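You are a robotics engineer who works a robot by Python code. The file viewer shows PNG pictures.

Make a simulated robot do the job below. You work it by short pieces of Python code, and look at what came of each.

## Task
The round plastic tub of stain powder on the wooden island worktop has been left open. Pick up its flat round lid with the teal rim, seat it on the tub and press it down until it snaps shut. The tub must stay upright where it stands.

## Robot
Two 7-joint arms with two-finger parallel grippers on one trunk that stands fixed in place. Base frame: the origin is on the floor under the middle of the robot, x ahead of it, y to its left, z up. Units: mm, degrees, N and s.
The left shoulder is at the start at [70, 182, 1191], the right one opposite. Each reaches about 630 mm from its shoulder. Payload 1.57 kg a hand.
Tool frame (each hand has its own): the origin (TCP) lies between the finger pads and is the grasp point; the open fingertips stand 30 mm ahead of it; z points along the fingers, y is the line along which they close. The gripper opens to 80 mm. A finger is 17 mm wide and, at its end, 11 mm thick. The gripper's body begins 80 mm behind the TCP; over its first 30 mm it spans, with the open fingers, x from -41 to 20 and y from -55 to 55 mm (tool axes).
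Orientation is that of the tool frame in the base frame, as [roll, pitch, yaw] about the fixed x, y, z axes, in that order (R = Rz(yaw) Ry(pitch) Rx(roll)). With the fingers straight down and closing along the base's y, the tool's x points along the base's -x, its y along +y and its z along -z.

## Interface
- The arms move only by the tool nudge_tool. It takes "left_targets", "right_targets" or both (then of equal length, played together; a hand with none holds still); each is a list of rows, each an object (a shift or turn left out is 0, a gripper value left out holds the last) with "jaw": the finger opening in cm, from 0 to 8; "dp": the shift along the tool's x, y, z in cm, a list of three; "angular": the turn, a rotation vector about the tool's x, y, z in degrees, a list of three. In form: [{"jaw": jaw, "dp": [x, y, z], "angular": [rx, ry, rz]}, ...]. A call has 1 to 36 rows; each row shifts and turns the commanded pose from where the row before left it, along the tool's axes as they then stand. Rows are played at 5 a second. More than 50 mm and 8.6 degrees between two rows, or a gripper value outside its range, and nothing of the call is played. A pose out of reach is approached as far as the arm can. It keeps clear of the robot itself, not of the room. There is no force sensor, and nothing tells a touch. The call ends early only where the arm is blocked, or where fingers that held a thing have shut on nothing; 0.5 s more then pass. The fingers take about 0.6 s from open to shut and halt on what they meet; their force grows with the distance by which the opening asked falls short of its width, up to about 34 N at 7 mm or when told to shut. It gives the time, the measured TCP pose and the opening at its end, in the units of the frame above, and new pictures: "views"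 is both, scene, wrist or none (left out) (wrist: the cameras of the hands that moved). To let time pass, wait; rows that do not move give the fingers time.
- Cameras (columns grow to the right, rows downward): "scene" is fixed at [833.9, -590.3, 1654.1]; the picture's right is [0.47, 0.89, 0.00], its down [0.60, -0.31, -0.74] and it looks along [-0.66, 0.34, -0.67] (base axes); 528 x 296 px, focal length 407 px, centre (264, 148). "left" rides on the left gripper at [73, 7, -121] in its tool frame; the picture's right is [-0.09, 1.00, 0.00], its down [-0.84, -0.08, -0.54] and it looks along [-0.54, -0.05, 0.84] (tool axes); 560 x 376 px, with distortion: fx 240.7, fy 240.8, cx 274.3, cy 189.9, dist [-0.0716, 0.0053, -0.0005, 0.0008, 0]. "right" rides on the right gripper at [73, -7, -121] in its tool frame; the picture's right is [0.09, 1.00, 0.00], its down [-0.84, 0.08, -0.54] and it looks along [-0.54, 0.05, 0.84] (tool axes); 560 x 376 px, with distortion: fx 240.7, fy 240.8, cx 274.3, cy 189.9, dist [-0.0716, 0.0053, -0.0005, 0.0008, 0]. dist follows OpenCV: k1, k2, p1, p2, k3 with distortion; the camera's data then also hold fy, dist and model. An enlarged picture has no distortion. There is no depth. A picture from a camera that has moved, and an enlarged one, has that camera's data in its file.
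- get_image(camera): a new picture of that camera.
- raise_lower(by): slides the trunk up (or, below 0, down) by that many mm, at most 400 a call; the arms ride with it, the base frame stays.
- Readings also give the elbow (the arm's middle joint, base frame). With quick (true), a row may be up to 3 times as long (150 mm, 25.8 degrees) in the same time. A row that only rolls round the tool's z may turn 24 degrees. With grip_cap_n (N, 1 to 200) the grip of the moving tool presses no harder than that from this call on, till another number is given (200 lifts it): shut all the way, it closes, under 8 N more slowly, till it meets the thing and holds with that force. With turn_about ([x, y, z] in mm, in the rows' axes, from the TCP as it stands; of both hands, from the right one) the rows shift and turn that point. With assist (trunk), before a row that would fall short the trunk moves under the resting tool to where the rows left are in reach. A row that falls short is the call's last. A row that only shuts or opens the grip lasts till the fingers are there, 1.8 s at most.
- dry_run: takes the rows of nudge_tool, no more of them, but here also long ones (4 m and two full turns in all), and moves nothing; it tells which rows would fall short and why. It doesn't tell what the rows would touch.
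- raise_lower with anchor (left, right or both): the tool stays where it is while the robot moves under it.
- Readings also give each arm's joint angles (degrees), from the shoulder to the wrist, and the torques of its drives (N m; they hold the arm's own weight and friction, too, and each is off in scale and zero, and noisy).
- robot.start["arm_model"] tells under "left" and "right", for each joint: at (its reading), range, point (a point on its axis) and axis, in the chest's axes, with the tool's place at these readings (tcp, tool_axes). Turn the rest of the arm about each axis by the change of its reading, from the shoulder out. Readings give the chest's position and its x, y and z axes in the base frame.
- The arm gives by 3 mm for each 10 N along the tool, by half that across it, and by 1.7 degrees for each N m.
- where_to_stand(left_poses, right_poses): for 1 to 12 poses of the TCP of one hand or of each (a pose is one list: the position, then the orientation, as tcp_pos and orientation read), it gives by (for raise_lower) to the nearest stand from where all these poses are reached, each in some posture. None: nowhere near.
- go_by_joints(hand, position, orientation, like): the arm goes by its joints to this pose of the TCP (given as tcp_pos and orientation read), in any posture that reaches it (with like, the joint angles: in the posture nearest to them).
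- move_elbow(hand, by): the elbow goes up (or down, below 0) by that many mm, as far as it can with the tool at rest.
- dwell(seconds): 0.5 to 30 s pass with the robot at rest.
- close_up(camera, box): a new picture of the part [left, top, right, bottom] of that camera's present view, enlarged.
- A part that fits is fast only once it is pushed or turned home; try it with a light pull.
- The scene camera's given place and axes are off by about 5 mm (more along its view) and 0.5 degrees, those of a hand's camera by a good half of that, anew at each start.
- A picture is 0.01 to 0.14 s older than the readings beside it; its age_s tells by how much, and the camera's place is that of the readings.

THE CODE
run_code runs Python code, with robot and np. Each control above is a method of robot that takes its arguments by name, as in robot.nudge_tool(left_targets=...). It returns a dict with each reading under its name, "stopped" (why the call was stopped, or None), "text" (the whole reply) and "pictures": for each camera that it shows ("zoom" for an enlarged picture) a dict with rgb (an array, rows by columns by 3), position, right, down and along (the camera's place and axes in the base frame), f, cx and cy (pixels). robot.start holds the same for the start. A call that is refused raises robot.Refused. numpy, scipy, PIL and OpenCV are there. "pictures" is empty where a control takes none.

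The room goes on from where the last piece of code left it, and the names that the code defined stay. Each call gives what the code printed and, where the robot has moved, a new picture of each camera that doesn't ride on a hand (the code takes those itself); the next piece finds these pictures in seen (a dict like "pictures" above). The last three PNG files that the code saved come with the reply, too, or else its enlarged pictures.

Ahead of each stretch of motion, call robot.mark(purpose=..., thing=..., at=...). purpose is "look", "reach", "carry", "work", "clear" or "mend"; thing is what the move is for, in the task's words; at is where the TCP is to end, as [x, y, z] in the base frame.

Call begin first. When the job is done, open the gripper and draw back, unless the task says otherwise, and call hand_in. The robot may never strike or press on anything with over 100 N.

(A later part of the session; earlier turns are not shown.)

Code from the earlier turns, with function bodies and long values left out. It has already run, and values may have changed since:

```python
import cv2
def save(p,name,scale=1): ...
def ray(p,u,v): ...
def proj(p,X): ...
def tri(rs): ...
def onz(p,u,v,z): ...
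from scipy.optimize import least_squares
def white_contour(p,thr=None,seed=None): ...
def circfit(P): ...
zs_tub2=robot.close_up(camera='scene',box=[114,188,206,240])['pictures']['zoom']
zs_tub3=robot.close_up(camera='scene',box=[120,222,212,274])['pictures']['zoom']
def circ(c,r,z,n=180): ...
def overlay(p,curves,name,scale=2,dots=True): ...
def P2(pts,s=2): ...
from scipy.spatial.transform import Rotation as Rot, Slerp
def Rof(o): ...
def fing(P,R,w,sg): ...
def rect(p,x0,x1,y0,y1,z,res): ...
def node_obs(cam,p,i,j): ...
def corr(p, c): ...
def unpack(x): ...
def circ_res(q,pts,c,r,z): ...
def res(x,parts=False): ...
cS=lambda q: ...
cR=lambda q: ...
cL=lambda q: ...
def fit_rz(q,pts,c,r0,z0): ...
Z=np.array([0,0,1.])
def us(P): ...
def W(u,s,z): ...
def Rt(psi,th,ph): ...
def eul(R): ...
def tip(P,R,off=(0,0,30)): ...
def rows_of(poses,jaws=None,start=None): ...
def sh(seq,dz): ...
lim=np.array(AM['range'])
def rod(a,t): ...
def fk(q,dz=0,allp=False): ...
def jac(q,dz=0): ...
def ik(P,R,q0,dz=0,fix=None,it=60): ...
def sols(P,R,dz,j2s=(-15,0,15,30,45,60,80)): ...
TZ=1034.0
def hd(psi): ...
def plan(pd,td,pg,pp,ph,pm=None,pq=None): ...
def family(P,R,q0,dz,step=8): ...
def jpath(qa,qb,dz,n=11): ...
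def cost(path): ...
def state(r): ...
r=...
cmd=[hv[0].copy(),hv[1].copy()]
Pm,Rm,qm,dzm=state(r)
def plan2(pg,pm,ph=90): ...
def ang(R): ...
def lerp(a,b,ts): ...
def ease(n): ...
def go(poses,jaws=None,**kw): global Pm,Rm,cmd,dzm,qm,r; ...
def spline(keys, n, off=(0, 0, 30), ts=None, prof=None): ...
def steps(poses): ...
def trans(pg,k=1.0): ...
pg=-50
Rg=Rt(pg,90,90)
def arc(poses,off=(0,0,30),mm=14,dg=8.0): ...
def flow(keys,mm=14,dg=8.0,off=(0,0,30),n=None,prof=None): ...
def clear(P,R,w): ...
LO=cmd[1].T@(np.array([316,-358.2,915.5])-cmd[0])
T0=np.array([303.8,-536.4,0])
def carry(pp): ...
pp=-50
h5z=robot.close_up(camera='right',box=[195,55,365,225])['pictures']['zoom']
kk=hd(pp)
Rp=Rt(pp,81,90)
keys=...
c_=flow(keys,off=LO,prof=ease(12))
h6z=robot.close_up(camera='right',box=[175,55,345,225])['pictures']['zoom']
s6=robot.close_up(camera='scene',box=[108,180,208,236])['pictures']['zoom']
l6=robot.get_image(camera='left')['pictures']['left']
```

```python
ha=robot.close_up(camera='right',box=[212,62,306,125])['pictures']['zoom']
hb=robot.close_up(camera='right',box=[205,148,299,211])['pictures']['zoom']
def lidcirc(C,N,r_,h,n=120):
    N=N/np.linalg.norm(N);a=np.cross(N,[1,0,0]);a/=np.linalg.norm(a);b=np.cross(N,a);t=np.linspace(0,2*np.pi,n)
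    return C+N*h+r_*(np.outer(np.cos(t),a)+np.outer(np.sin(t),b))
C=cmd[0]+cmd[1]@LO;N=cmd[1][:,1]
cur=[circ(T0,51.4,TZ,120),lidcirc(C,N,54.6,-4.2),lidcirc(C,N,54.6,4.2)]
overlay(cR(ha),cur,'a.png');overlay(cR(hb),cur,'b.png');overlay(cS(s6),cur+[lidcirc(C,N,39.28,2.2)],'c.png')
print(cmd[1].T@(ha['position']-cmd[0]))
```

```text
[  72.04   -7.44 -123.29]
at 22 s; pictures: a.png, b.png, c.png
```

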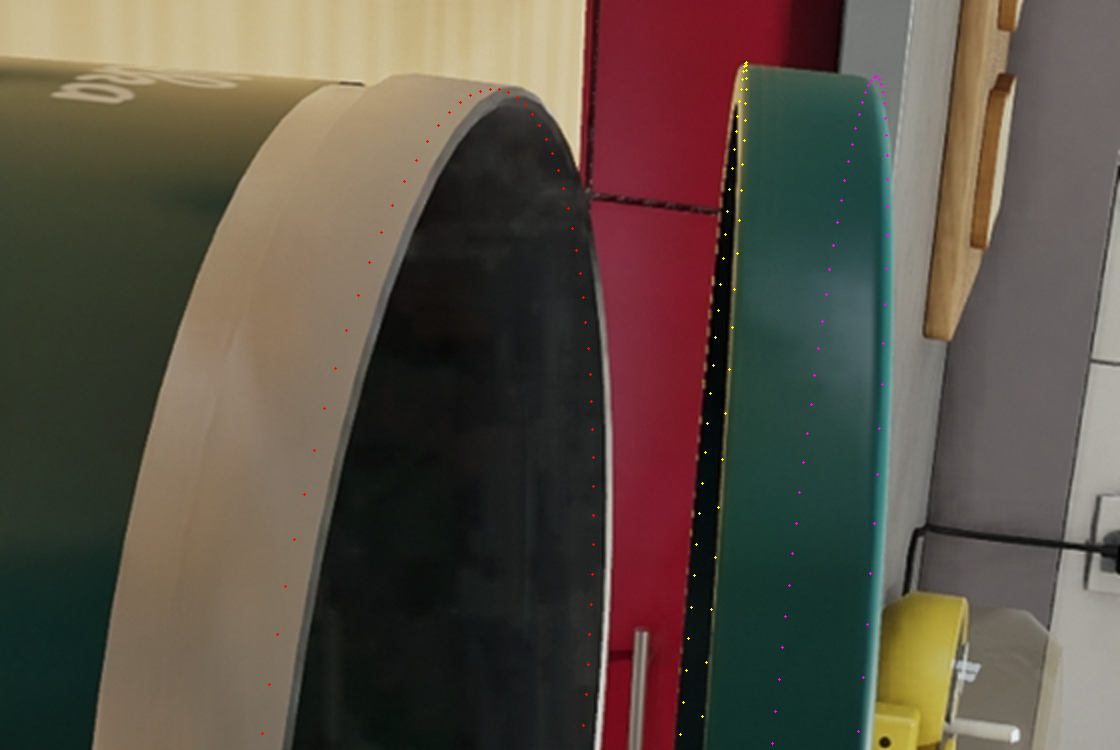

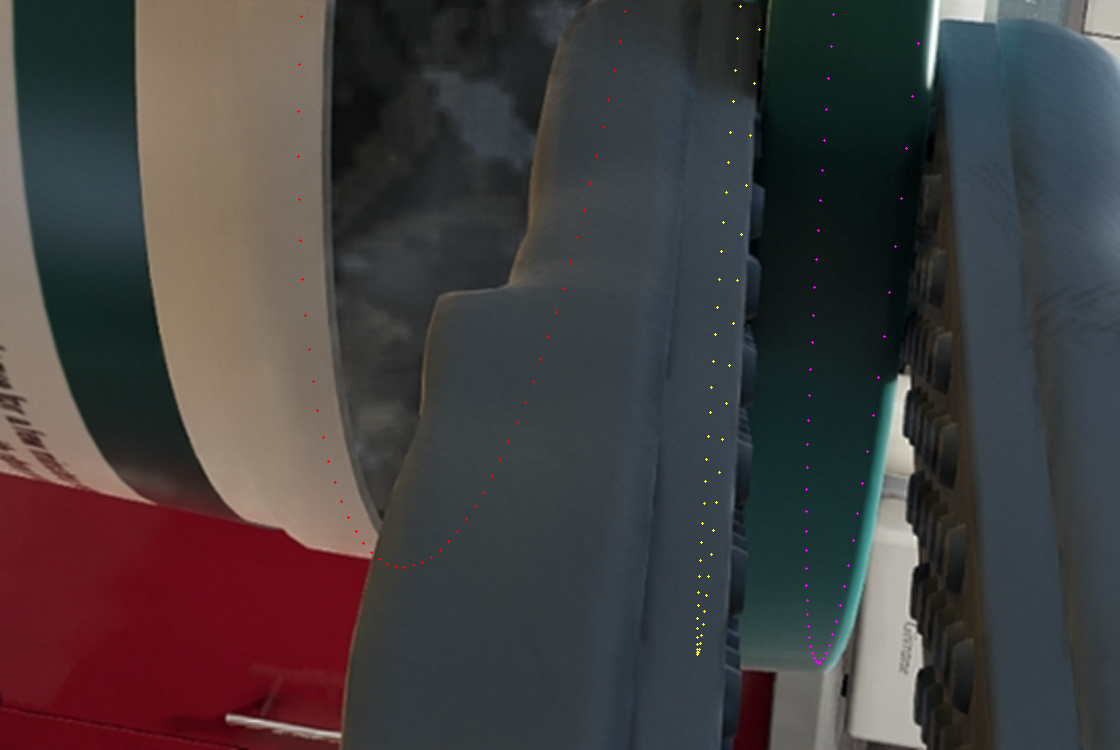

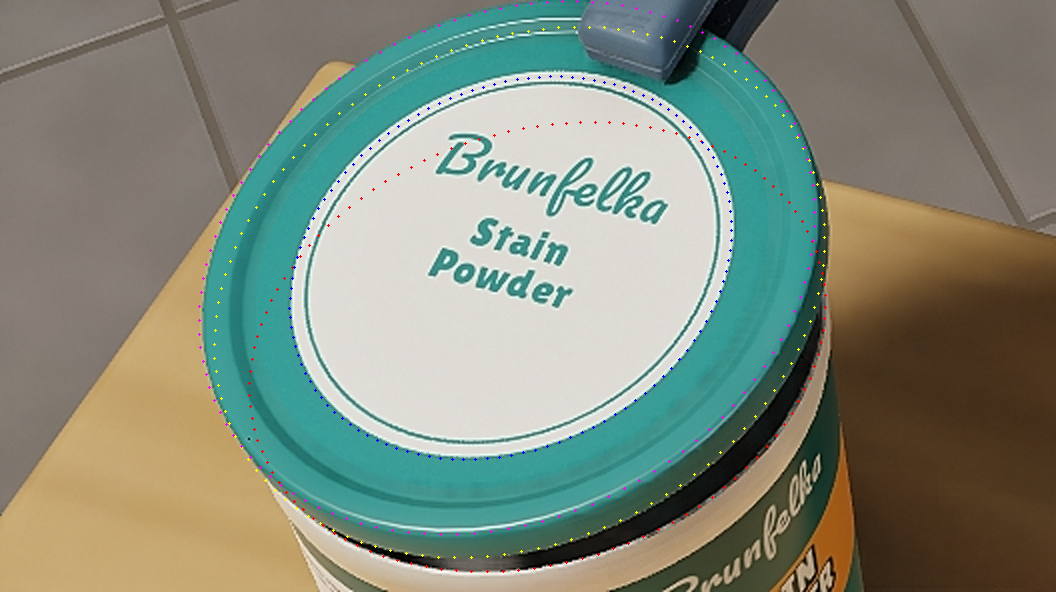

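```python
from scipy.spatial import cKDTree
def cdist(q,C3,pts):
    uv=proj(q,C3);out=[]
    for p_ in pts:
        a=uv[:-1];b=uv[1:];d=b-a;t=np.clip(((p_-a)*d).sum(1)/(d*d).sum(1),0,1);e=p_-(a+d*t[:,None]);k=np.argmin((e*e).sum(1))
        out.append(np.sign(d[k,0]*e[k,1]-d[k,1]*e[k,0])*np.linalg.norm(e[k]))
    return np.array(out)
def axdist(q,uv,C,N):
    o,d=ray(q,*uv);n=np.cross(d,N);return abs((o-C)@n)/np.linalg.norm(n)
ra=P2([(285,748),(311,560),(344,400),(385,270),(430,165),(470,108),(512,86),(550,115),(580,190),(602,290),(613,430),(611,570),(603,740)])
rb=P2([(325,5),(321,150),(326,300),(342,420),(362,500)])
la=P2([(741,200),(728,420),(712,700),(721,180),(700,420),(677,740)]);lb=P2([(767,20),(761,120)])
lab6=white_contour(s6,150,(250,190));lab6=lab6[[not(290<u<350 and v<55) for u,v in lab6]][::25]
rimS=P2([(200,335),(212,265),(259,182),(341,107),(440,59),(580,40),(680,55),(760,101),(809,168),(828,245),(560,520),(460,529),(360,514),(660,479),(750,408)])
def res2(x,parts=False):
    Tc=x[0:3];Rr=x[3];C=x[4:7];N=cmd[1]@np.array([x[7],1,x[8]]);N/=np.linalg.norm(N);c=x[9:15];Rb=x[15];hl=x[16];Rl=x[17]
    A=corr(cR(ha),c);B=corr(cR(hb),c);tc=circ(Tc,Rr,Tc[2],240);lc=lidcirc(C,N,Rl,0,240)
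    o=[c/[1,1,1.3,.15,.15,.15],cdist(A,tc,ra)/1.0,cdist(B,tc,rb)/1.0,cdist(A,lc,la)/1.0,cdist(B,lc,lb)/1.5,
       np.array([axdist(A,P2((800,69)),C,N)-Rl,axdist(B,P2((780,670)),C,N)-Rl,axdist(A,P2((410,74)),Tc,Z)-Rb,axdist(B,P2((310,550)),Tc,Z)-Rb])/0.12,
       cdist(cS(s6),lidcirc(C,N,39.28,hl,240),lab6)/0.5,cdist(cS(zs_tub2),tc,rimS)/0.7,np.array([(hl-7.2)/0.5,(Rl-54.6)/0.15,x[7]/.02,x[8]/.02])]
    return o if parts else np.concatenate(o)
x0=np.r_[T0[:2],1035,51.4,C-N*4.2,0,0,np.zeros(6),52,7.2,54.6]
s2=least_squares(res2,x0,x_scale=np.r_[np.ones(7),.01,.01,1,1,1,.1,.1,.1,1,1,1]);x=s2.x
print(x,[round(float(np.sqrt(np.mean(p_**2))),2) for p_ in res2(x,True)])
lf=np.cross(Z,kk);d=x[4:7]-x[0:3];print('lid bottom centre rel. rim: fwd, left, up',d@kk,d@lf,d[2],'tilt in hand',np.degrees(x[7:9]))
# finger back in lid frame
B=corr(cR(hb),x[9:15])
for uv in ((560,40),(537,140),(525,240),(511,285),(438,296),(422,400)):
    o,dd=ray(B,*P2(uv));o=cmd[1].T@(o-cmd[0]);dd=cmd[1].T@dd;print(o+dd*(7.5-o[0])/dd[0])
print('lid bottom centre in tool',cmd[1].T@(x[4:7]-cmd[0]))
```

```text
[ 304.36 -536.79 1034.24   51.89  303.75 -536.25 1050.      0.      0.01   -0.21   -0.03   -0.42    0.05   -0.27    0.18   51.74    7.74   54.78] [0.92, 1.02, 0.24, 0.89, 0.61, 0.48, 0.6, 1.38, 0.86]
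lid bottom centre rel. rim: fwd, left, up -0.7969279035628151 -0.12080178883266739 15.75834877448051 tilt in hand [0.02 0.67]
[  7.5  -16.42  21.42]
[  7.5 -16.6   8.7]
[  7.5  -16.24  -2.29]
[  7.5  -16.49  -6.86]
[  7.5  -19.69  -8.45]
[  7.5  -19.32 -17.78]
lid bottom centre in tool [-0.51 -5.8  68.65]
at 22 s; pictures: none, as the robot has not moved
```

```python
p0=cmd[0].copy();R=cmd[1]
poses=[(p0+kk*1.8-Z*2.5,R),(p0+kk*2.8-Z*6.5,R),(p0+kk*2.8-Z*10,R),(p0+kk*2.0-Z*11.8,R)]
robot.mark(purpose='carry',thing='lid',at=poses[-1][0].tolist())
go(poses)
h7=robot.close_up(camera='right',box=[175,55,345,225])['pictures']['zoom'];save(h7,'a.png',2)
ha7=robot.close_up(camera='right',box=[232,62,326,125])['pictures']['zoom'];save(ha7,'b.png',2)
s7=robot.close_up(camera='scene',box=[114,188,206,240])['pictures']['zoom'];save(s7,'c.png',2)
```

```text
t 23.6 stopped None err [-2.63 -0.39 -0.66] [-0.14  0.01  0.1 ] w 8.4 q [-54.8  39.4  17.3 116.6 123.9  54.5  22.9] tq [-0.72, 2.64, 2.54, 2.05, -0.62, 0.28, 0.02] dz 105.2
at 24 s; pictures: scene, a.png, b.png, c.png
```

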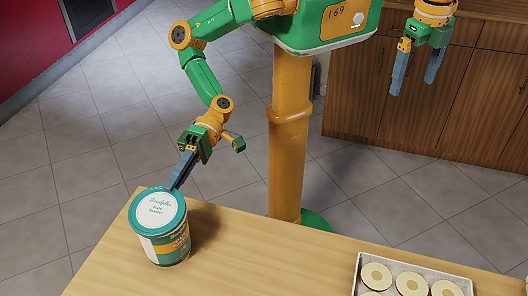

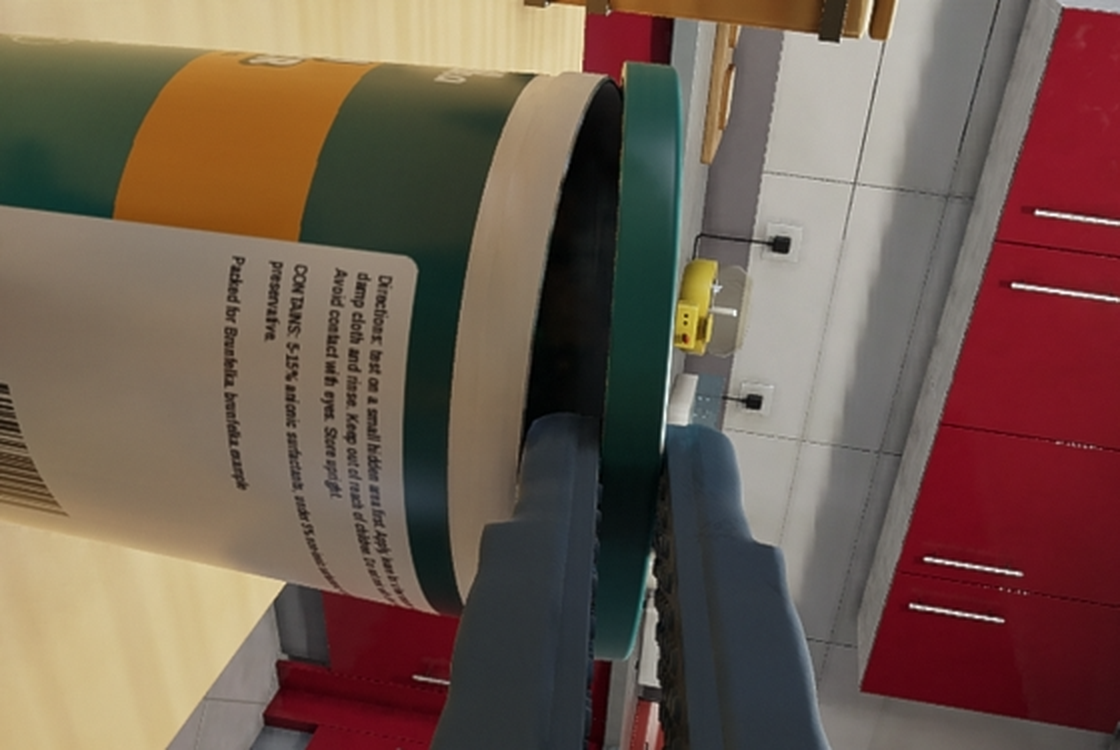

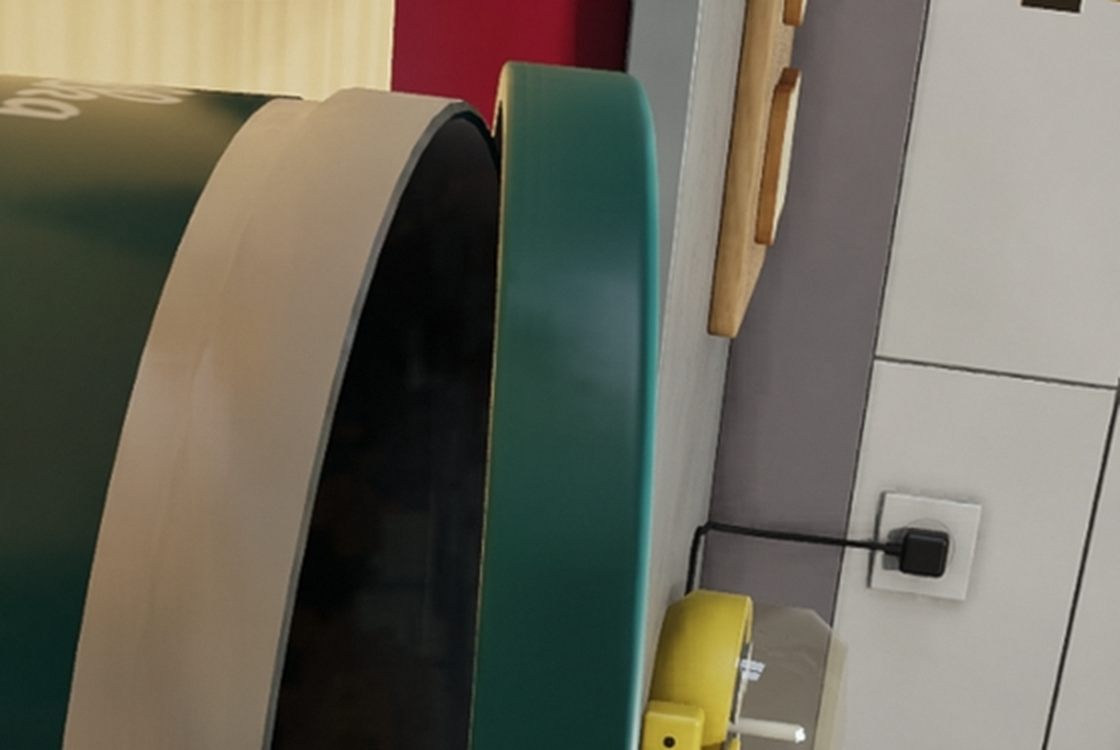

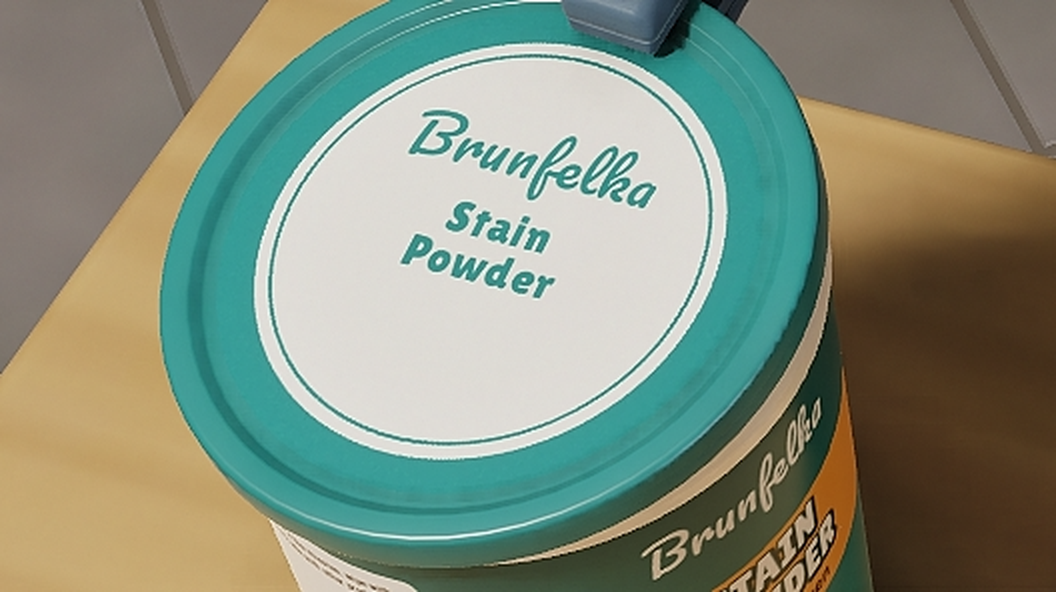

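```python
Tc=x[0:3].copy();N6=cmd[1]@np.array([x[7],1,x[8]]);N6/=np.linalg.norm(N6);C6=x[4:7].copy();hl=x[16]
lab7=white_contour(s7,150,(250,190));lab7=lab7[[not(280<u<345 and v<40) for u,v in lab7]][::25]
A6=corr(cR(ha),x[9:15])
ra7=P2([(268,748),(290,560),(320,400),(358,270),(398,165),(430,118),(455,101)])
r7=P2([(531,350),(523,430),(519,470)])
def res3(d):
    A=dict(A6);A['position']=A6['position']+d;A1=dict(A);A2=dict(A)
    for k in('f','cx','cy'):A1[k]=ha7[k];A2[k]=h7[k]
    tc=circ(Tc,51.8,Tc[2],240)
    return np.r_[cdist(cS(s7),lidcirc(C6+d,N6,39.28,hl,240),lab7)/0.5,cdist(A1,tc,ra7),cdist(A2,tc,r7)]
s3=least_squares(res3,[1,-1,-12.]);d=C6+s3.x-Tc;print(s3.x,np.std(s3.fun),'fwd,left,up',d@kk,d@lf,d[2])
T0=np.r_[Tc[:2],0]
p0=cmd[0].copy();R=cmd[1]
out=(p0-kk*30+Z*5,R)
for pq,th,ph in ((-50,15,90),(-56,12,90),(-56,8,90),(-56,12,60),(-56,12,120),(-65,12,90)):
    rest=[(p0+Z*2,R),out,tip(T0-kk*50+Z*1070,Rt((pq+pp)/2,60,90+(ph-90)*.3)),tip(T0-kk*18+Z*1068,Rt(pq,35,90+(ph-90)*.7)),tip(T0+Z*1050,Rt(pq,th,ph)),tip(T0+Z*1015,Rt(pq,th,ph))]
    dd=robot.dry_run(right_targets=rows_of(rest));print(pq,th,ph,dd['text'].split('\n')[0][:170])
```

```text
[  1.28  -2.45 -12.43] 1.1233574905792714 fwd,left,up 1.9017021607597158 -0.7182013424394404 3.329395017990464
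-50 15 90 every row is in reach
-56 12 90 right hand would fall short: row 3, 4, 5, 6 (row 3: joint 1, 5 at its end (1 is at the shoulder); short by 8.0 mm and 5.0 degrees; another posture of the arm reaches the 
-56 8 90 right hand would fall short: row 3, 4, 5, 6 (row 3: joint 1, 5 at its end (1 is at the shoulder); short by 8.0 mm and 5.0 degrees; another posture of the arm reaches the 
-56 12 60 right hand would fall short: row 3, 4, 5, 6 (row 3: joint 1, 5 at its end (1 is at the shoulder); short by 9.0 mm and 6.0 degrees; another posture of the arm reaches the 
-56 12 120 right hand would fall short: row 3, 4, 5, 6 (row 3: joint 1, 5 at its end (1 is at the shoulder); short by 8.0 mm and 6.0 degrees; another posture of the arm reaches the 
-65 12 90 right hand would fall short: row 3, 4, 5, 6 (row 3: joint 1, 5 at its end (1 is at the shoulder); short by 8.0 mm and 5.0 degrees; another posture of the arm reaches the
at 24 s; pictures: scene
```

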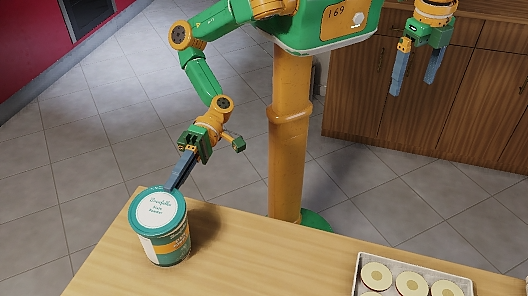

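```python
p1=p0-kk*1.7+lf*0.7
poses=[(p1,R),(p1+Z*1.4,R),(p1+Z*2.6,R),(p1+Z*2.7-kk*1,R),(p1+Z*3.0-kk*5,R),(p1+Z*3.5-kk*10,R),(p1+Z*3.8-kk*16,R),(p1+Z*4.3-kk*22,R),(p1+Z*5-kk*25,R)]
jaws=[None,None,1.4]+[None]*6
robot.mark(purpose='clear',thing='lid',at=poses[-1][0].tolist())
go(poses,jaws)
h8=robot.close_up(camera='right',box=[195,75,335,225])['pictures']['zoom'];save(h8,'a.png',2)
ha8=robot.close_up(camera='right',box=[205,80,299,143])['pictures']['zoom'];save(ha8,'b.png',2)
s8=robot.close_up(camera='scene',box=[114,188,206,240])['pictures']['zoom'];save(s8,'c.png',2)
```

```text
t 25.8 stopped None err [-0.3   0.41  0.64] [-0.14  0.01  0.  ] w 13.6 q [-59.2  35.7  16.8 123.  120.9  56.8  21.8] tq [-0.24, 1.23, 1.93, 1.99, -0.79, 0.28, 0.07] dz 105.2
at 26 s; pictures: scene, a.png, b.png, c.png
```

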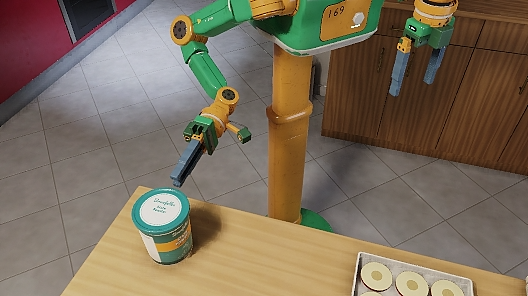

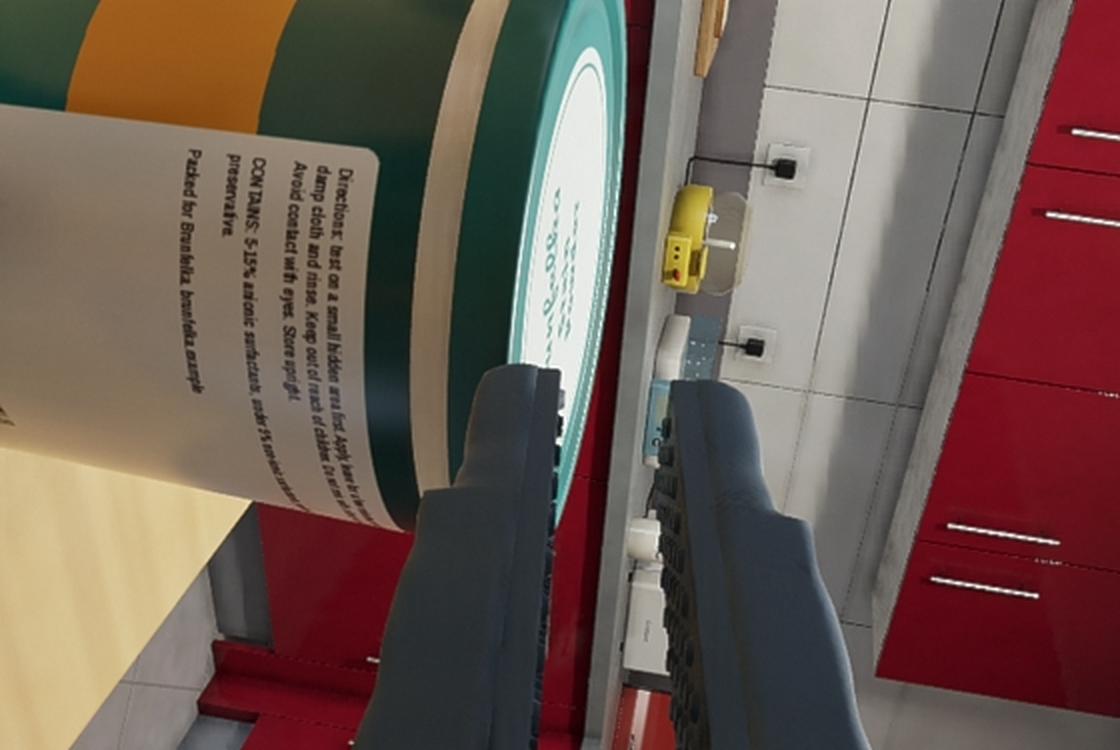

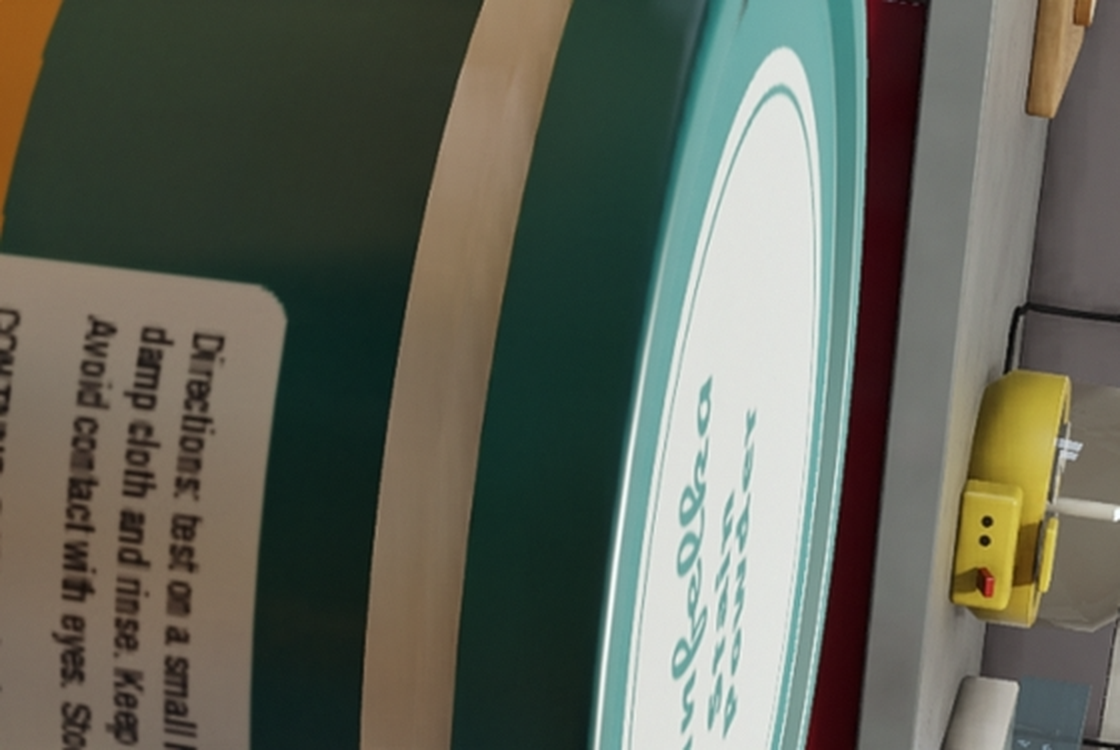

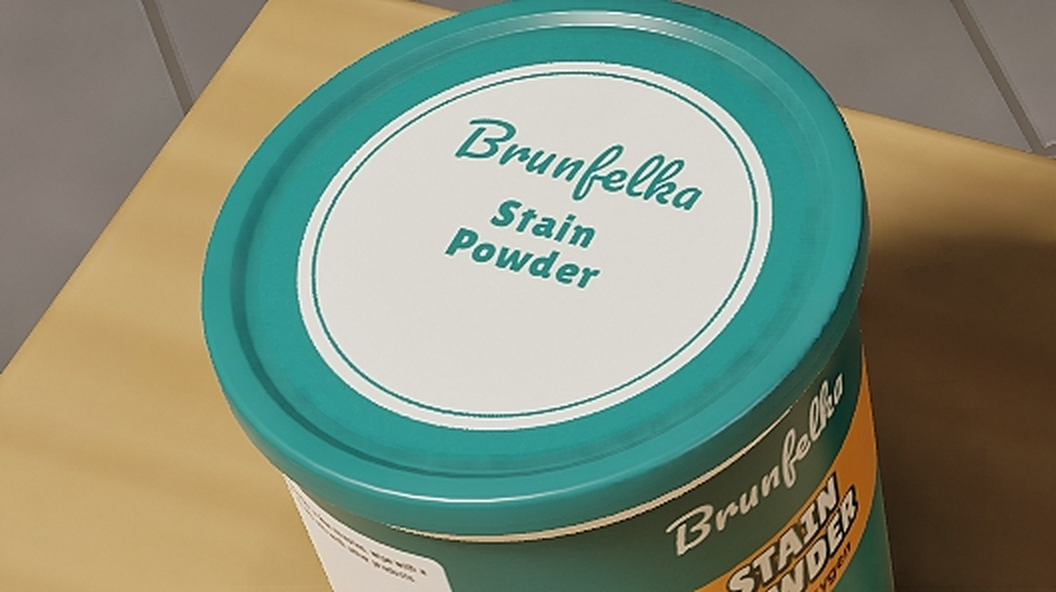

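```python
s8f=robot.close_up(camera='scene',box=[120,222,212,274])['pictures']['zoom']
def shift(pa,pb,box,m=30):
    l,t,r_,b=box;A=cv2.cvtColor(pa['rgb'].astype(np.uint8),cv2.COLOR_RGB2GRAY);B=cv2.cvtColor(pb['rgb'].astype(np.uint8),cv2.COLOR_RGB2GRAY)
    up=lambda I:cv2.resize(I,None,fx=4,fy=4,interpolation=cv2.INTER_CUBIC)
    l2,t2=max(l-m,0),max(t-m,0)
    M=cv2.matchTemplate(up(B[t2:b+m,l2:r_+m]),up(A[t:b,l:r_]),cv2.TM_CCOEFF_NORMED);_,s,_,k=cv2.minMaxLoc(M)
    return np.array(k)/4+[l2-l,t2-t],s
for box,z in (((352,182,388,218),918),((305,60,385,145),990)):
    dpx,s=shift(zs_tub3,s8f,box);c=np.array([(box[0]+box[2])/2,(box[1]+box[3])/2])
    dT=onz(cS(s8f),*(c+dpx),z)-onz(cS(s8f),*c,z);print(dpx,s,dT)
Tc2=Tc+dT
lab8=white_contour(s8,150,(260,180))[::15]
def lidfit(q,lab,Tc2):
    f=lambda v:np.r_[cdist(cS(q),lidcirc(np.r_[Tc2[:2]+v[:2],v[2]],np.r_[v[3:5],1],39.28,hl,240),lab)/0.5,v[:2]/0.3]
    s=least_squares(f,[0,0,1028,0,0],x_scale=[1,1,1,.01,.01]);return s.x[:3],np.degrees(s.x[3:]),np.std(s.fun)
print(Tc2,lidfit(s8,lab8,Tc2))
h8f=robot.close_up(camera='right',box=[175,45,345,215])['pictures']['zoom']
overlay(cR(h8f),[circ(Tc2,54.7,1028,120)],'a.png');save(s8f,'b.png',2)
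```

```text
[ 10.5  -11.75] 0.9414100646972656 [-2.86  5.05  0.  ]
[ 11.25 -12.  ] 0.9130519032478333 [-2.83  5.01  0.  ]
[ 301.53 -531.78 1034.24] (array([  -0.17,   -0.15, 1029.47]), array([-0.13,  0.12]), np.float64(0.5057776886995294))
at 26 s; pictures: a.png, b.png
```

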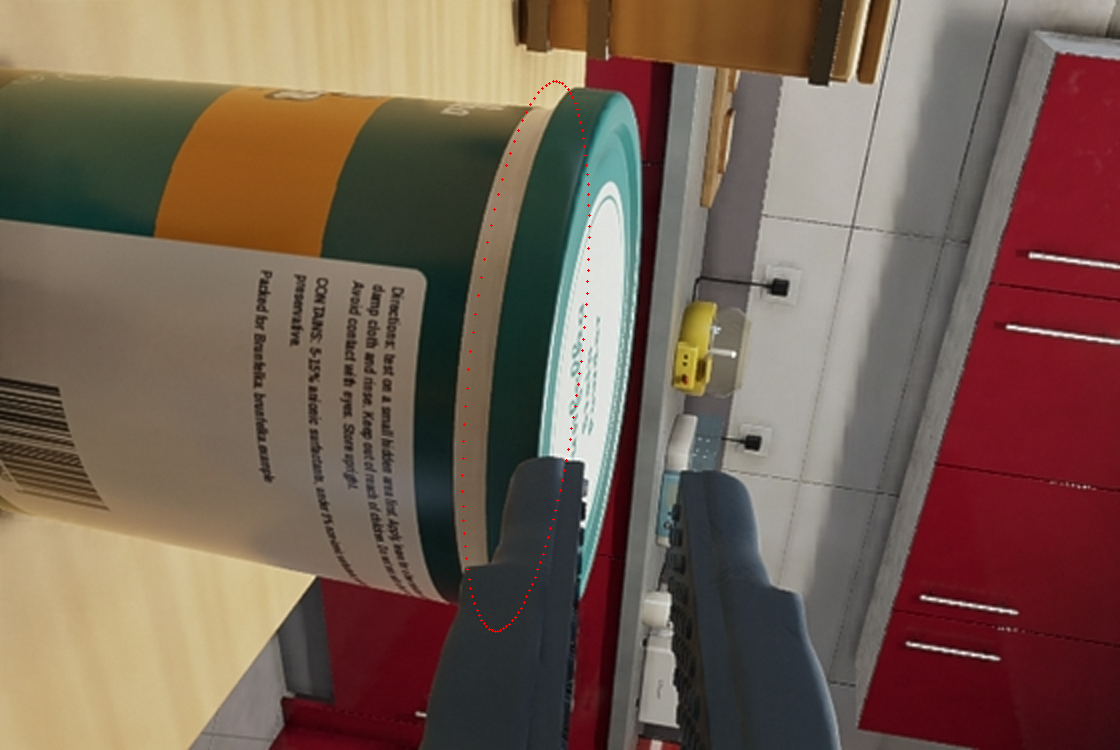

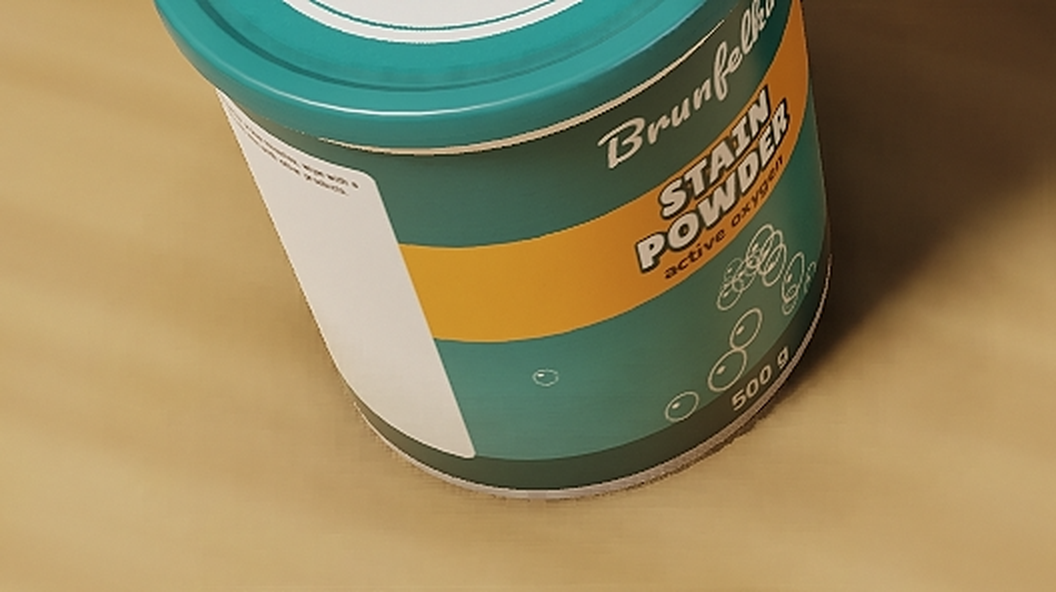

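```python
T0=np.r_[Tc2[:2],0];PO=(0,-6,30)
def presspath(pq,th,pm):
    keys=[tuple(cmd),tip(T0-kk*56+Z*1066,Rt((pp*2+pm)/3,70,90),PO),tip(T0-kk*32+Z*1072,Rt(pm,48,90),PO),tip(T0-kk*8+Z*1064,Rt((pm+pq)/2,24,90),PO),tip(T0+Z*1047,Rt(pq,th,90),PO)]
    return flow(keys,14,7.0,off=PO)
for pq,th,pm in ((-50,12,-50),(-50,12,-42),(-50,9,-42),(-45,12,-38),(-50,15,-45)):
    ps=presspath(pq,th,pm)
    dd=robot.dry_run(right_targets=rows_of(ps+[tip(T0+Z*1015,Rt(pq,th,90),PO),tip(T0-kk*40+Z*1110,Rt(pq,th+8,90),PO)],[0]+[None]*(len(ps)+1)));print(pq,th,pm,len(ps),dd['text'].split('\n')[0][:170])
```

```text
-50 12 -50 10 right hand would fall short: row 3, 4, 5, 6, 7, 8, 9, 10, 11, 12 (row 3: joint 1, 5 at its end (1 is at the shoulder); short by 9.0 mm and 6.0 degrees; another posture of
-50 12 -42 11 right hand would fall short: row 3, 4, 5, 6, 7, 8, 9, 10, 11, 12, 13 (row 3: joint 1, 5 at its end (1 is at the shoulder); short by 7.0 mm and 5.0 degrees; another postur
-50 9 -42 11 right hand would fall short: row 3, 4, 5, 6, 7, 8, 9, 10, 11, 12, 13 (row 3: joint 1, 5 at its end (1 is at the shoulder); short by 8.0 mm and 6.0 degrees; another postur
-45 12 -38 11 right hand would fall short: row 3, 4, 5, 6, 7, 8, 9, 10, 11, 12, 13 (row 3: joint 1, 5 at its end (1 is at the shoulder); short by 7.0 mm and 5.0 degrees; another postur
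-50 15 -45 10 right hand would fall short: row 3, 4, 5, 6, 7, 8, 9, 10, 11, 12 (row 3: joint 1, 5 at its end (1 is at the shoulder); short by 8.0 mm and 6.0 degrees; another posture of
at 26 s; pictures: scene
```

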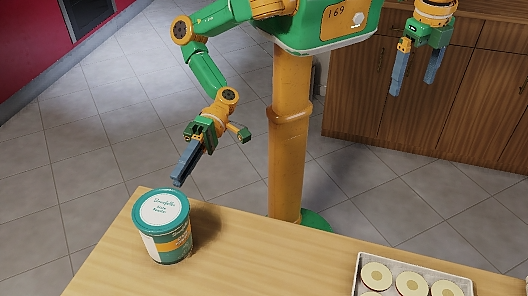

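```python
def presspath(p1_,p2_,p3_,pq,th,ph=90):
    rr=lambda k:90+(ph-90)*k
    keys=[tuple(cmd),tip(T0-kk*48+Z*1060,Rt(p1_,75,rr(.05)),PO),tip(T0-kk*14+Z*1060,Rt(p2_,55,rr(.35)),PO),tip(T0-kk*2+Z*1057,Rt(p3_,28,rr(.8)),PO),tip(T0+Z*1047,Rt(pq,th,ph),PO)]
    return flow(keys,14,7.5,off=PO)
for a in ((-49,-47,-48,-50,14,90),(-46,-38,-40,-45,14,90),(-44,-28,-28,-35,14,90),(-42,-18,-18,-25,14,90),(-44,-28,-28,-35,14,120),(-42,-18,-18,-25,14,130)):
    ps=presspath(*a);Rq=ps[-1][1]
    dd=robot.dry_run(right_targets=rows_of(ps+[tip(T0+Z*1015,Rq,PO),tip(T0-kk*30+Z*1100,Rt(a[3],a[4]+12,a[5]),PO)],[0]+[None]*(len(ps)+1)));print(a,len(ps),dd['text'].split('\n')[0][:170])
sols(*tip(T0+Z*1035,Rt(-45,14,90),PO),dzm,(30,45,60,80,95))
```

```text
(-49, -47, -48, -50, 14, 90) 10 right hand would fall short: row 3, 4, 5, 6, 7, 8, 9, 10, 11, 12 (row 3: joint 1, 5 at its end (1 is at the shoulder); short by 8.0 mm and 4.0 degrees; another posture of
(-46, -38, -40, -45, 14, 90) 10 right hand would fall short: row 3, 4, 5, 6, 7, 8, 9, 10, 11, 12 (row 3: joint 1, 5 at its end (1 is at the shoulder); short by 10.0 mm and 5.0 degrees; another posture o
(-44, -28, -28, -35, 14, 90) 11 right hand would fall short: row 3, 4, 5, 6, 7, 8, 9, 10, 11, 12, 13 (row 3: joint 1, 5 at its end (1 is at the shoulder); short by 6.0 mm and 4.0 degrees; another postur
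(-42, -18, -18, -25, 14, 90) 12 right hand would fall short: row 3, 4, 5, 6, 7, 8, 9, 10, 11, 12, 13, 14 (row 3: joint 1, 5 at its end (1 is at the shoulder); short by 3.0 mm and 2.0 degrees; another po
(-44, -28, -28, -35, 14, 120) 12 right hand would fall short: row 3, 4, 5, 6, 7, 8, 9, 10, 11, 12, 13, 14 (row 3: joint 1, 5 at its end (1 is at the shoulder); short by 7.0 mm and 4.0 degrees; another po
(-42, -18, -18, -25, 14, 130) 13 right hand would fall short: row 3, 4, 5, 6, 7, 8, 9, 10, 11, 12, 13, 14, 15 (row 3: joint 1, 5 at its end (1 is at the shoulder); short by 5.0 mm and 3.0 degrees; anothe
    [ 110.   30.  117.   71. -110.  -54.   40.] elbow [ 389.  -48. 1348.]
    [  55.   30.   64.   71.  -33. -103.   56.] elbow [ 375.  -62. 1200.]
    [  31.   45.   41.   71.   10. -109.   83.] elbow [ 357. -134. 1180.]
    [ 134.   45.  139.   71.   15.   36. -113.] elbow [ 376. -115. 1384.]
    [  14.   60.   27.   71.   41. -100.  101.] elbow [ 347. -186. 1203.]
    [  14.   60.   27.   71. -139.  100.  -79.] elbow [ 347. -186. 1203.]
    [  -9.   80.   17.   71. -107.   81.  -67.] elbow [ 343. -221. 1261.]
    [ -9.  80.  17.  71.  73. -81. 113.] elbow [ 343. -221. 1261.]
    [  7.  95. -22.  71. -86.  65. -65.] elbow [ 346. -221. 1308.]
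    [  7.  95. -22.  70.  94. -65. 115.] elbow [ 347. -220. 1308.]
at 26 s; pictures: scene
```

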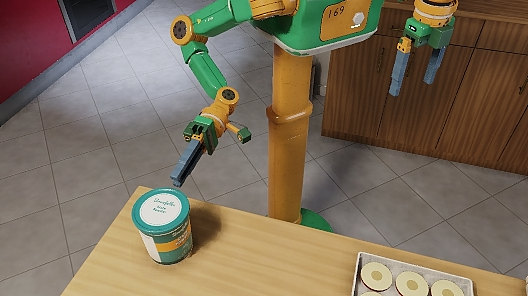

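```python
def optpath(qa,qb,Pb,Rb,n=10,wq=0.6):
    po=np.array(PO,float);Pa=fk(qa,dzm);e0=(cmd[0]-Pa[0])
    def f(v):
        Q=np.r_[[qa],v.reshape(n,7)];F=[fk(q,dzm) for q in Q];T=np.array([P+e0+R@po for P,R in F])
        o=[np.diff(T,axis=0).ravel()*1.0,np.concatenate([Rot.from_matrix(F[i][1].T@F[i+1][1]).as_rotvec(degrees=True) for i in range(n)])*1.2,np.diff(Q,axis=0).ravel()*wq,
           np.maximum(np.abs(Q-lim.mean(1))-(lim[:,1]-lim[:,0])/2+6,0).ravel()*5,np.maximum(1058-T[1:-1,2],0)*5,(T[-1]-Pb-Rb@po)*20,(F[-1][1][:,2]-Rb[:,2])*800]
        return np.concatenate(o)
    v0=np.array([qa+(qb-qa)*t for t in np.arange(1,n+1)/n]).ravel()
    s=least_squares(f,v0,max_nfev=25);Q=s.x.reshape(n,7)
    return Q,[(fk(q,dzm)[0]+e0,fk(q,dzm)[1]) for q in Q],s.cost
tgt=tip(T0+Z*1047,Rt(-50,14,90),PO);cands=[]
for qb in ([-9,80,17,71,73,-81,113],[7,95,-22,71,-86,65,-65]):
    Q,ps,c=optpath(qm,np.array(qb,float),*tgt);print(c);cands.append((Q,ps))
    for q,(P,R) in zip(Q,ps): print('  ',np.round(q),np.round(us(P+R@np.array(PO))),np.round(ang(R)))
    print(robot.dry_run(right_targets=rows_of(ps))['text'].split('\n')[0][:200])
```

```text
2113.9937257965917
   [-60.  33.  23. 120. 116.  45.  29.] [ 544. -157. 1058.] [-45.  83.  93.]
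   [-60.  31.  30. 115. 111.  31.  38.] [ 556. -156. 1058.] [-39.  82.  96.]
   [-60.  31.  39. 111. 106.  14.  47.] [ 567. -156. 1058.] [-32.  79.  98.]
   [-60.  33.  49. 106. 101.  -5.  58.] [ 577. -156. 1058.] [-24.  72. 100.]
   [-60.  40.  58. 100.  96. -25.  68.] [ 584. -157. 1058.] [-17.  62. 103.]
   [-56.  50.  65.  92.  91. -48.  78.] [ 590. -157. 1058.] [-12.  49. 107.]
   [-47.  62.  63.  82.  84. -67.  85.] [ 594. -157. 1058.] [ -9.  35. 110.]
   [-35.  74.  52.  74.  79. -78.  91.] [ 595. -158. 1058.] [-13.  23. 107.]
   [-28.  81.  38.  72.  78. -81.  96.] [ 593. -160. 1058.] [-28.  16.  92.]
   [-25.  85.  28.  73.  77. -79. 101.] [ 589. -163. 1047.] [-50.  14.  70.]
every row is in reach
5719.614646055304
   [-58.  40.  11. 112. 102.  59.  19.] [ 539. -157. 1058.] [-44.  91.  68.]
   [-57.  45.   7.  97.  85.  62.  18.] [ 546. -156. 1058.] [-35.  97.  45.]
   [-55.  50.   4.  81.  70.  65.  18.] [ 553. -155. 1058.] [-23.  99.  21.]
   [-52.  56.   3.  65.  55.  69.  18.] [ 560. -154. 1058.] [-10.  96.  -1.]
   [-49.  63.   1.  48.  39.  74.  19.] [ 567. -154. 1058.] [  2.  87. -21.]
   [-43.  72.  -2.  34.  23.  78.  20.] [ 574. -155. 1058.] [ 13.  74. -36.]
   [-35.  82.  -8.  27.   5.  80.  21.] [ 581. -155. 1058.] [ 20.  56. -47.]
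   [-25.  94. -16.  32. -14.  75.  25.] [ 586. -157. 1058.] [ 25.  37. -55.]
   [-18. 106. -25.  51. -30.  63.  35.] [ 589. -160. 1058.] [ 17.  18. -72.]
   [-19. 120. -31.  76. -46.  42.  54.] [ 589. -163. 1047.] [ -49.   14. -145.]
every row is in reach
at 26 s; pictures: scene
```

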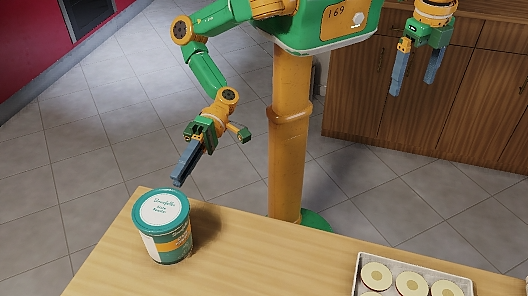

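```python
Q,ps=cands[0]
Rq=Rt(-35,13,90)
keys=[tuple(cmd)]+[(P+Z*h_-kk*b_,R) for (P,R),h_,b_ in zip(ps[:8],(6,9,9,8,7,6,4,1),(10,8,7,6,6,6,6,5))]+[tip(T0+Z*1047,Rq,PO)]
ps2=flow(keys,14,8.0,off=PO);print(steps(ps2))
print([np.round(us(P+R@np.array(PO))).tolist() for P,R in ps2])
pr=[tip(T0+Z*z,Rq,PO) for z in (1042,1039,1036.5,1034,1031.5,1029,1027,1026,1026)]
print(robot.dry_run(right_targets=rows_of(ps2+pr+[tip(T0+Z*1015,Rq,PO),tip(T0+Z*1050,Rq,PO),tip(T0-kk*50+Z*1120,Rt(-35,22,90),PO)],[0]+[None]*(len(ps2)+len(pr)+2)))['text'])
```

```text
(array([12., 13., 14., 12.,  9.,  8.,  7.,  6.,  6.,  5.,  5.,  5.,  8.]), array([4.9, 5.8, 7.3, 7.7, 7.7, 7.7, 7.7, 7.7, 7.7, 7.7, 7.7, 7.7, 7.7]))
[[533.0, -156.0, 1062.0], [545.0, -155.0, 1067.0], [558.0, -155.0, 1067.0], [567.0, -155.0, 1066.0], [573.0, -156.0, 1066.0], [578.0, -156.0, 1065.0], [582.0, -156.0, 1064.0], [585.0, -156.0, 1064.0], [587.0, -156.0, 1063.0], [589.0, -157.0, 1062.0], [590.0, -157.0, 1060.0], [590.0, -159.0, 1056.0], [589.0, -163.0, 1047.0]]
every row is in reach
at 26 s; pictures: scene
```

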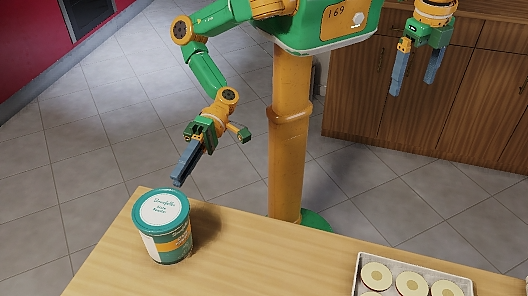

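```python
robot.mark(purpose='reach',thing='lid',at=ps2[-1][0].tolist())
go(ps2,[0]+[None]*(len(ps2)-1))
tq0=np.array(r['right_joint torques'])
if not r['stopped'] and np.linalg.norm(Pm-cmd[0])<4:
    pr=[tip(T0+Z*z,Rq,PO) for z in (1043,1039.5,1036.5,1034,1031.5,1029,1027)]
    robot.mark(purpose='work',thing='lid',at=pr[-1][0].tolist())
    go(pr)
def force():
    J=jac(qm,dzm)[0][:3]/1000;dt=np.array(r['right_joint torques'])-tq0
    return np.linalg.lstsq(J.T,dt,rcond=None)[0]
print('F',force())
s9=robot.close_up(camera='scene',box=[114,188,206,240])['pictures']['zoom'];save(s9,'c.png',2)
h9=robot.get_image(camera='right')['pictures']['right'];save(h9,'a.png',2)
```

```text
t 29.0 stopped None err [-1.79  1.06 -1.58] [ 0.22 -0.03  0.  ] w 0.0 q [-59.2  86.9  57.6  69.2  86.6 -75.1 101.9] tq [2.88, 2.81, 2.89, 0.32, -0.07, 0.26, -0.02] dz 107.8
t 30.6 stopped None err [-0.39  0.06 10.22] [-0.43 -0.79 -0.  ] w 0.0 q [-60.5  88.5  54.9  67.   88.9 -71.1 101. ] tq [-4.31, -1.81, -3.89, 1.92, 1.45, -2.11, 0.09] dz 104.2
F [ -2.25   7.45 -27.18]
at 31 s; pictures: scene, c.png, a.png
```

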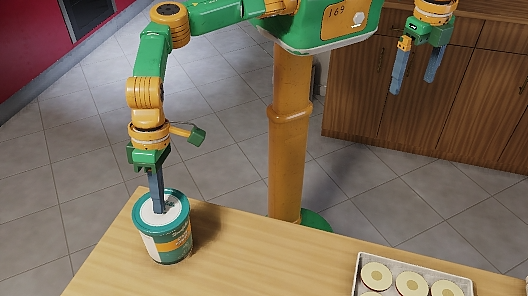

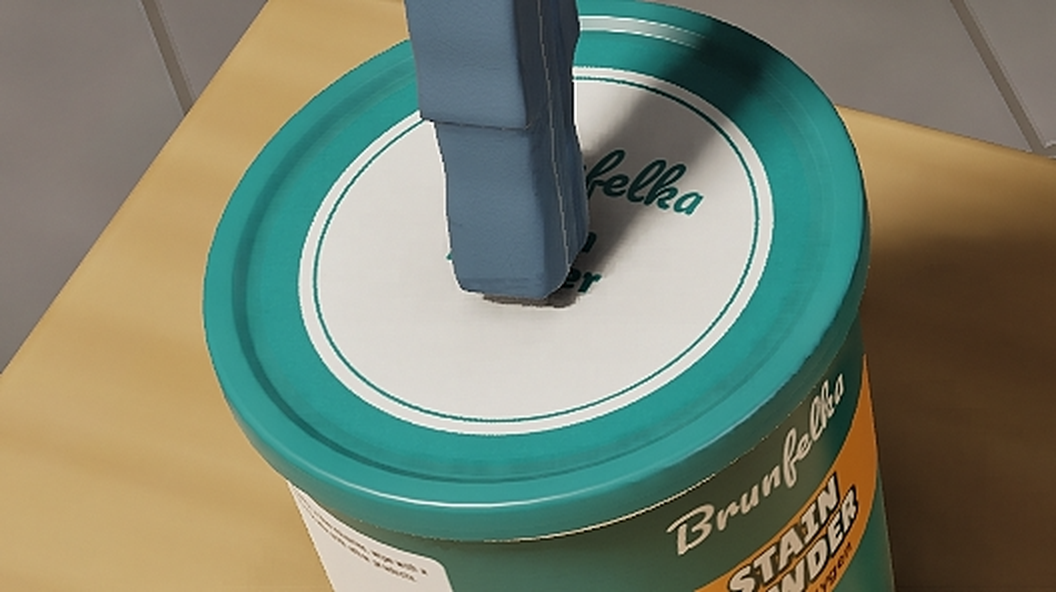

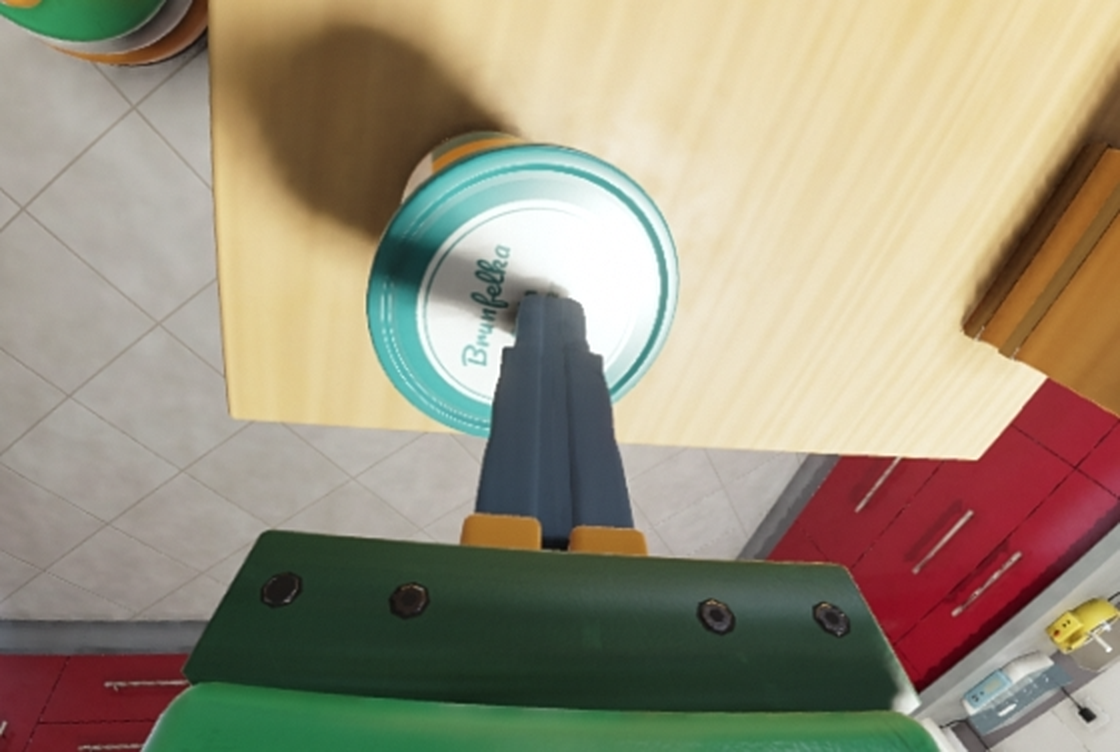

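```python
def sink(sa,sb):
    out=[]
    for nm,box in (('lid L',(135,130,215,215)),('lid F',(215,180,310,235)),('lid R',(340,120,400,185)),('tub',(330,245,375,285)),('tub2',(190,272,235,294))):
        dpx,s=shift(sa,sb,box,12);out.append((nm,dpx.tolist(),round(s,2)))
    return out
print('px per mm down',proj(cS(s8),T0+Z*1036)-proj(cS(s8),T0+Z*1037))
print(sink(s8,s9))
pr=[tip(T0+Z*z,Rq,PO) for z in (1024.5,1022,1020)]
robot.mark(purpose='work',thing='lid',at=pr[-1][0].tolist())
go(pr);print('F',force())
s10=robot.close_up(camera='scene',box=[114,188,206,240])['pictures']['zoom'];save(s10,'c.png',2)
print(sink(s8,s10))
```

```text
px per mm down [[0.51 1.87]]
[('lid L', [0.75, 2.5], 0.99), ('lid F', [0.75, 2.5], 0.99), ('lid R', [0.75, 2.25], 0.99), ('tub', [0.25, 0.0], 0.94), ('tub2', [0.75, 0.0], 0.99)]
t 31.8 stopped stopped in row 3 (right hand): the arm was blocked; the commanded pose is now the measured one err [ 3.31 -0.44 18.72] [-0.88 -1.09  0.3 ] w 0.0 q [-59.4  88.   55.   67.7  87.8 -71.4 101.5] tq [0.31, 1.97, 0.66, -0.17, -0.01, 0.08, -0.02] dz 103.1
time: 31.8
left_tcp_pos: [362.2, -1.4, 1213.9]
left_orientation: [179.9, 0.0, 180.0]
left_width: 79.8
left_joint angles: [121.8, 3.0, -102.1, 70.3, -56.9, 92.0, -115.5]
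left_joint torques: [5.48, 0.97, 2.73, -1.51, -0.02, 0.05, 0.03]
left_elbow: [260.1, 169.0, 1403.3]
right_tcp_pos: [304.1, -531.7, 1069.3]
right_orientation: [165.6, 0.1, 55.3]
right_width: 0.0
right_joint angles: [-59.4, 88.0, 55.0, 67.7, 87.8, -71.4, 101.5]
right_joint torques: [0.31, 1.97, 0.66, -0.17, -0.01, 0.08, -0.02]
right_elbow: [84.1, -402.4, 1286.2]
right joints allow a turn about the tool's z of: [70.0, -270.0]
trunk travel left (down, up): [-932.0, 8.0]
chest position: [-0.9, 0.9, 1293.3]
chest axes: [[1.0, 0.0003, -0.0004], [-0.0003, 1.0, -0.0005], [0.0004, 0.0005, 1.0]]
stopped in row 3 (right hand): the arm was blocked; the commanded pose is now the measured one
F [  2.64  -2.16 -11.66]
[('lid L', [0.0, 9.5], 1.0), ('lid F', [-0.5, 9.75], 0.99), ('lid R', [0.25, 9.25], 0.99), ('tub', [0.25, 7.0], 0.94), ('tub2', [-12.0, 2.0], 0.68)]
at 32 s; pictures: scene, c.png
```

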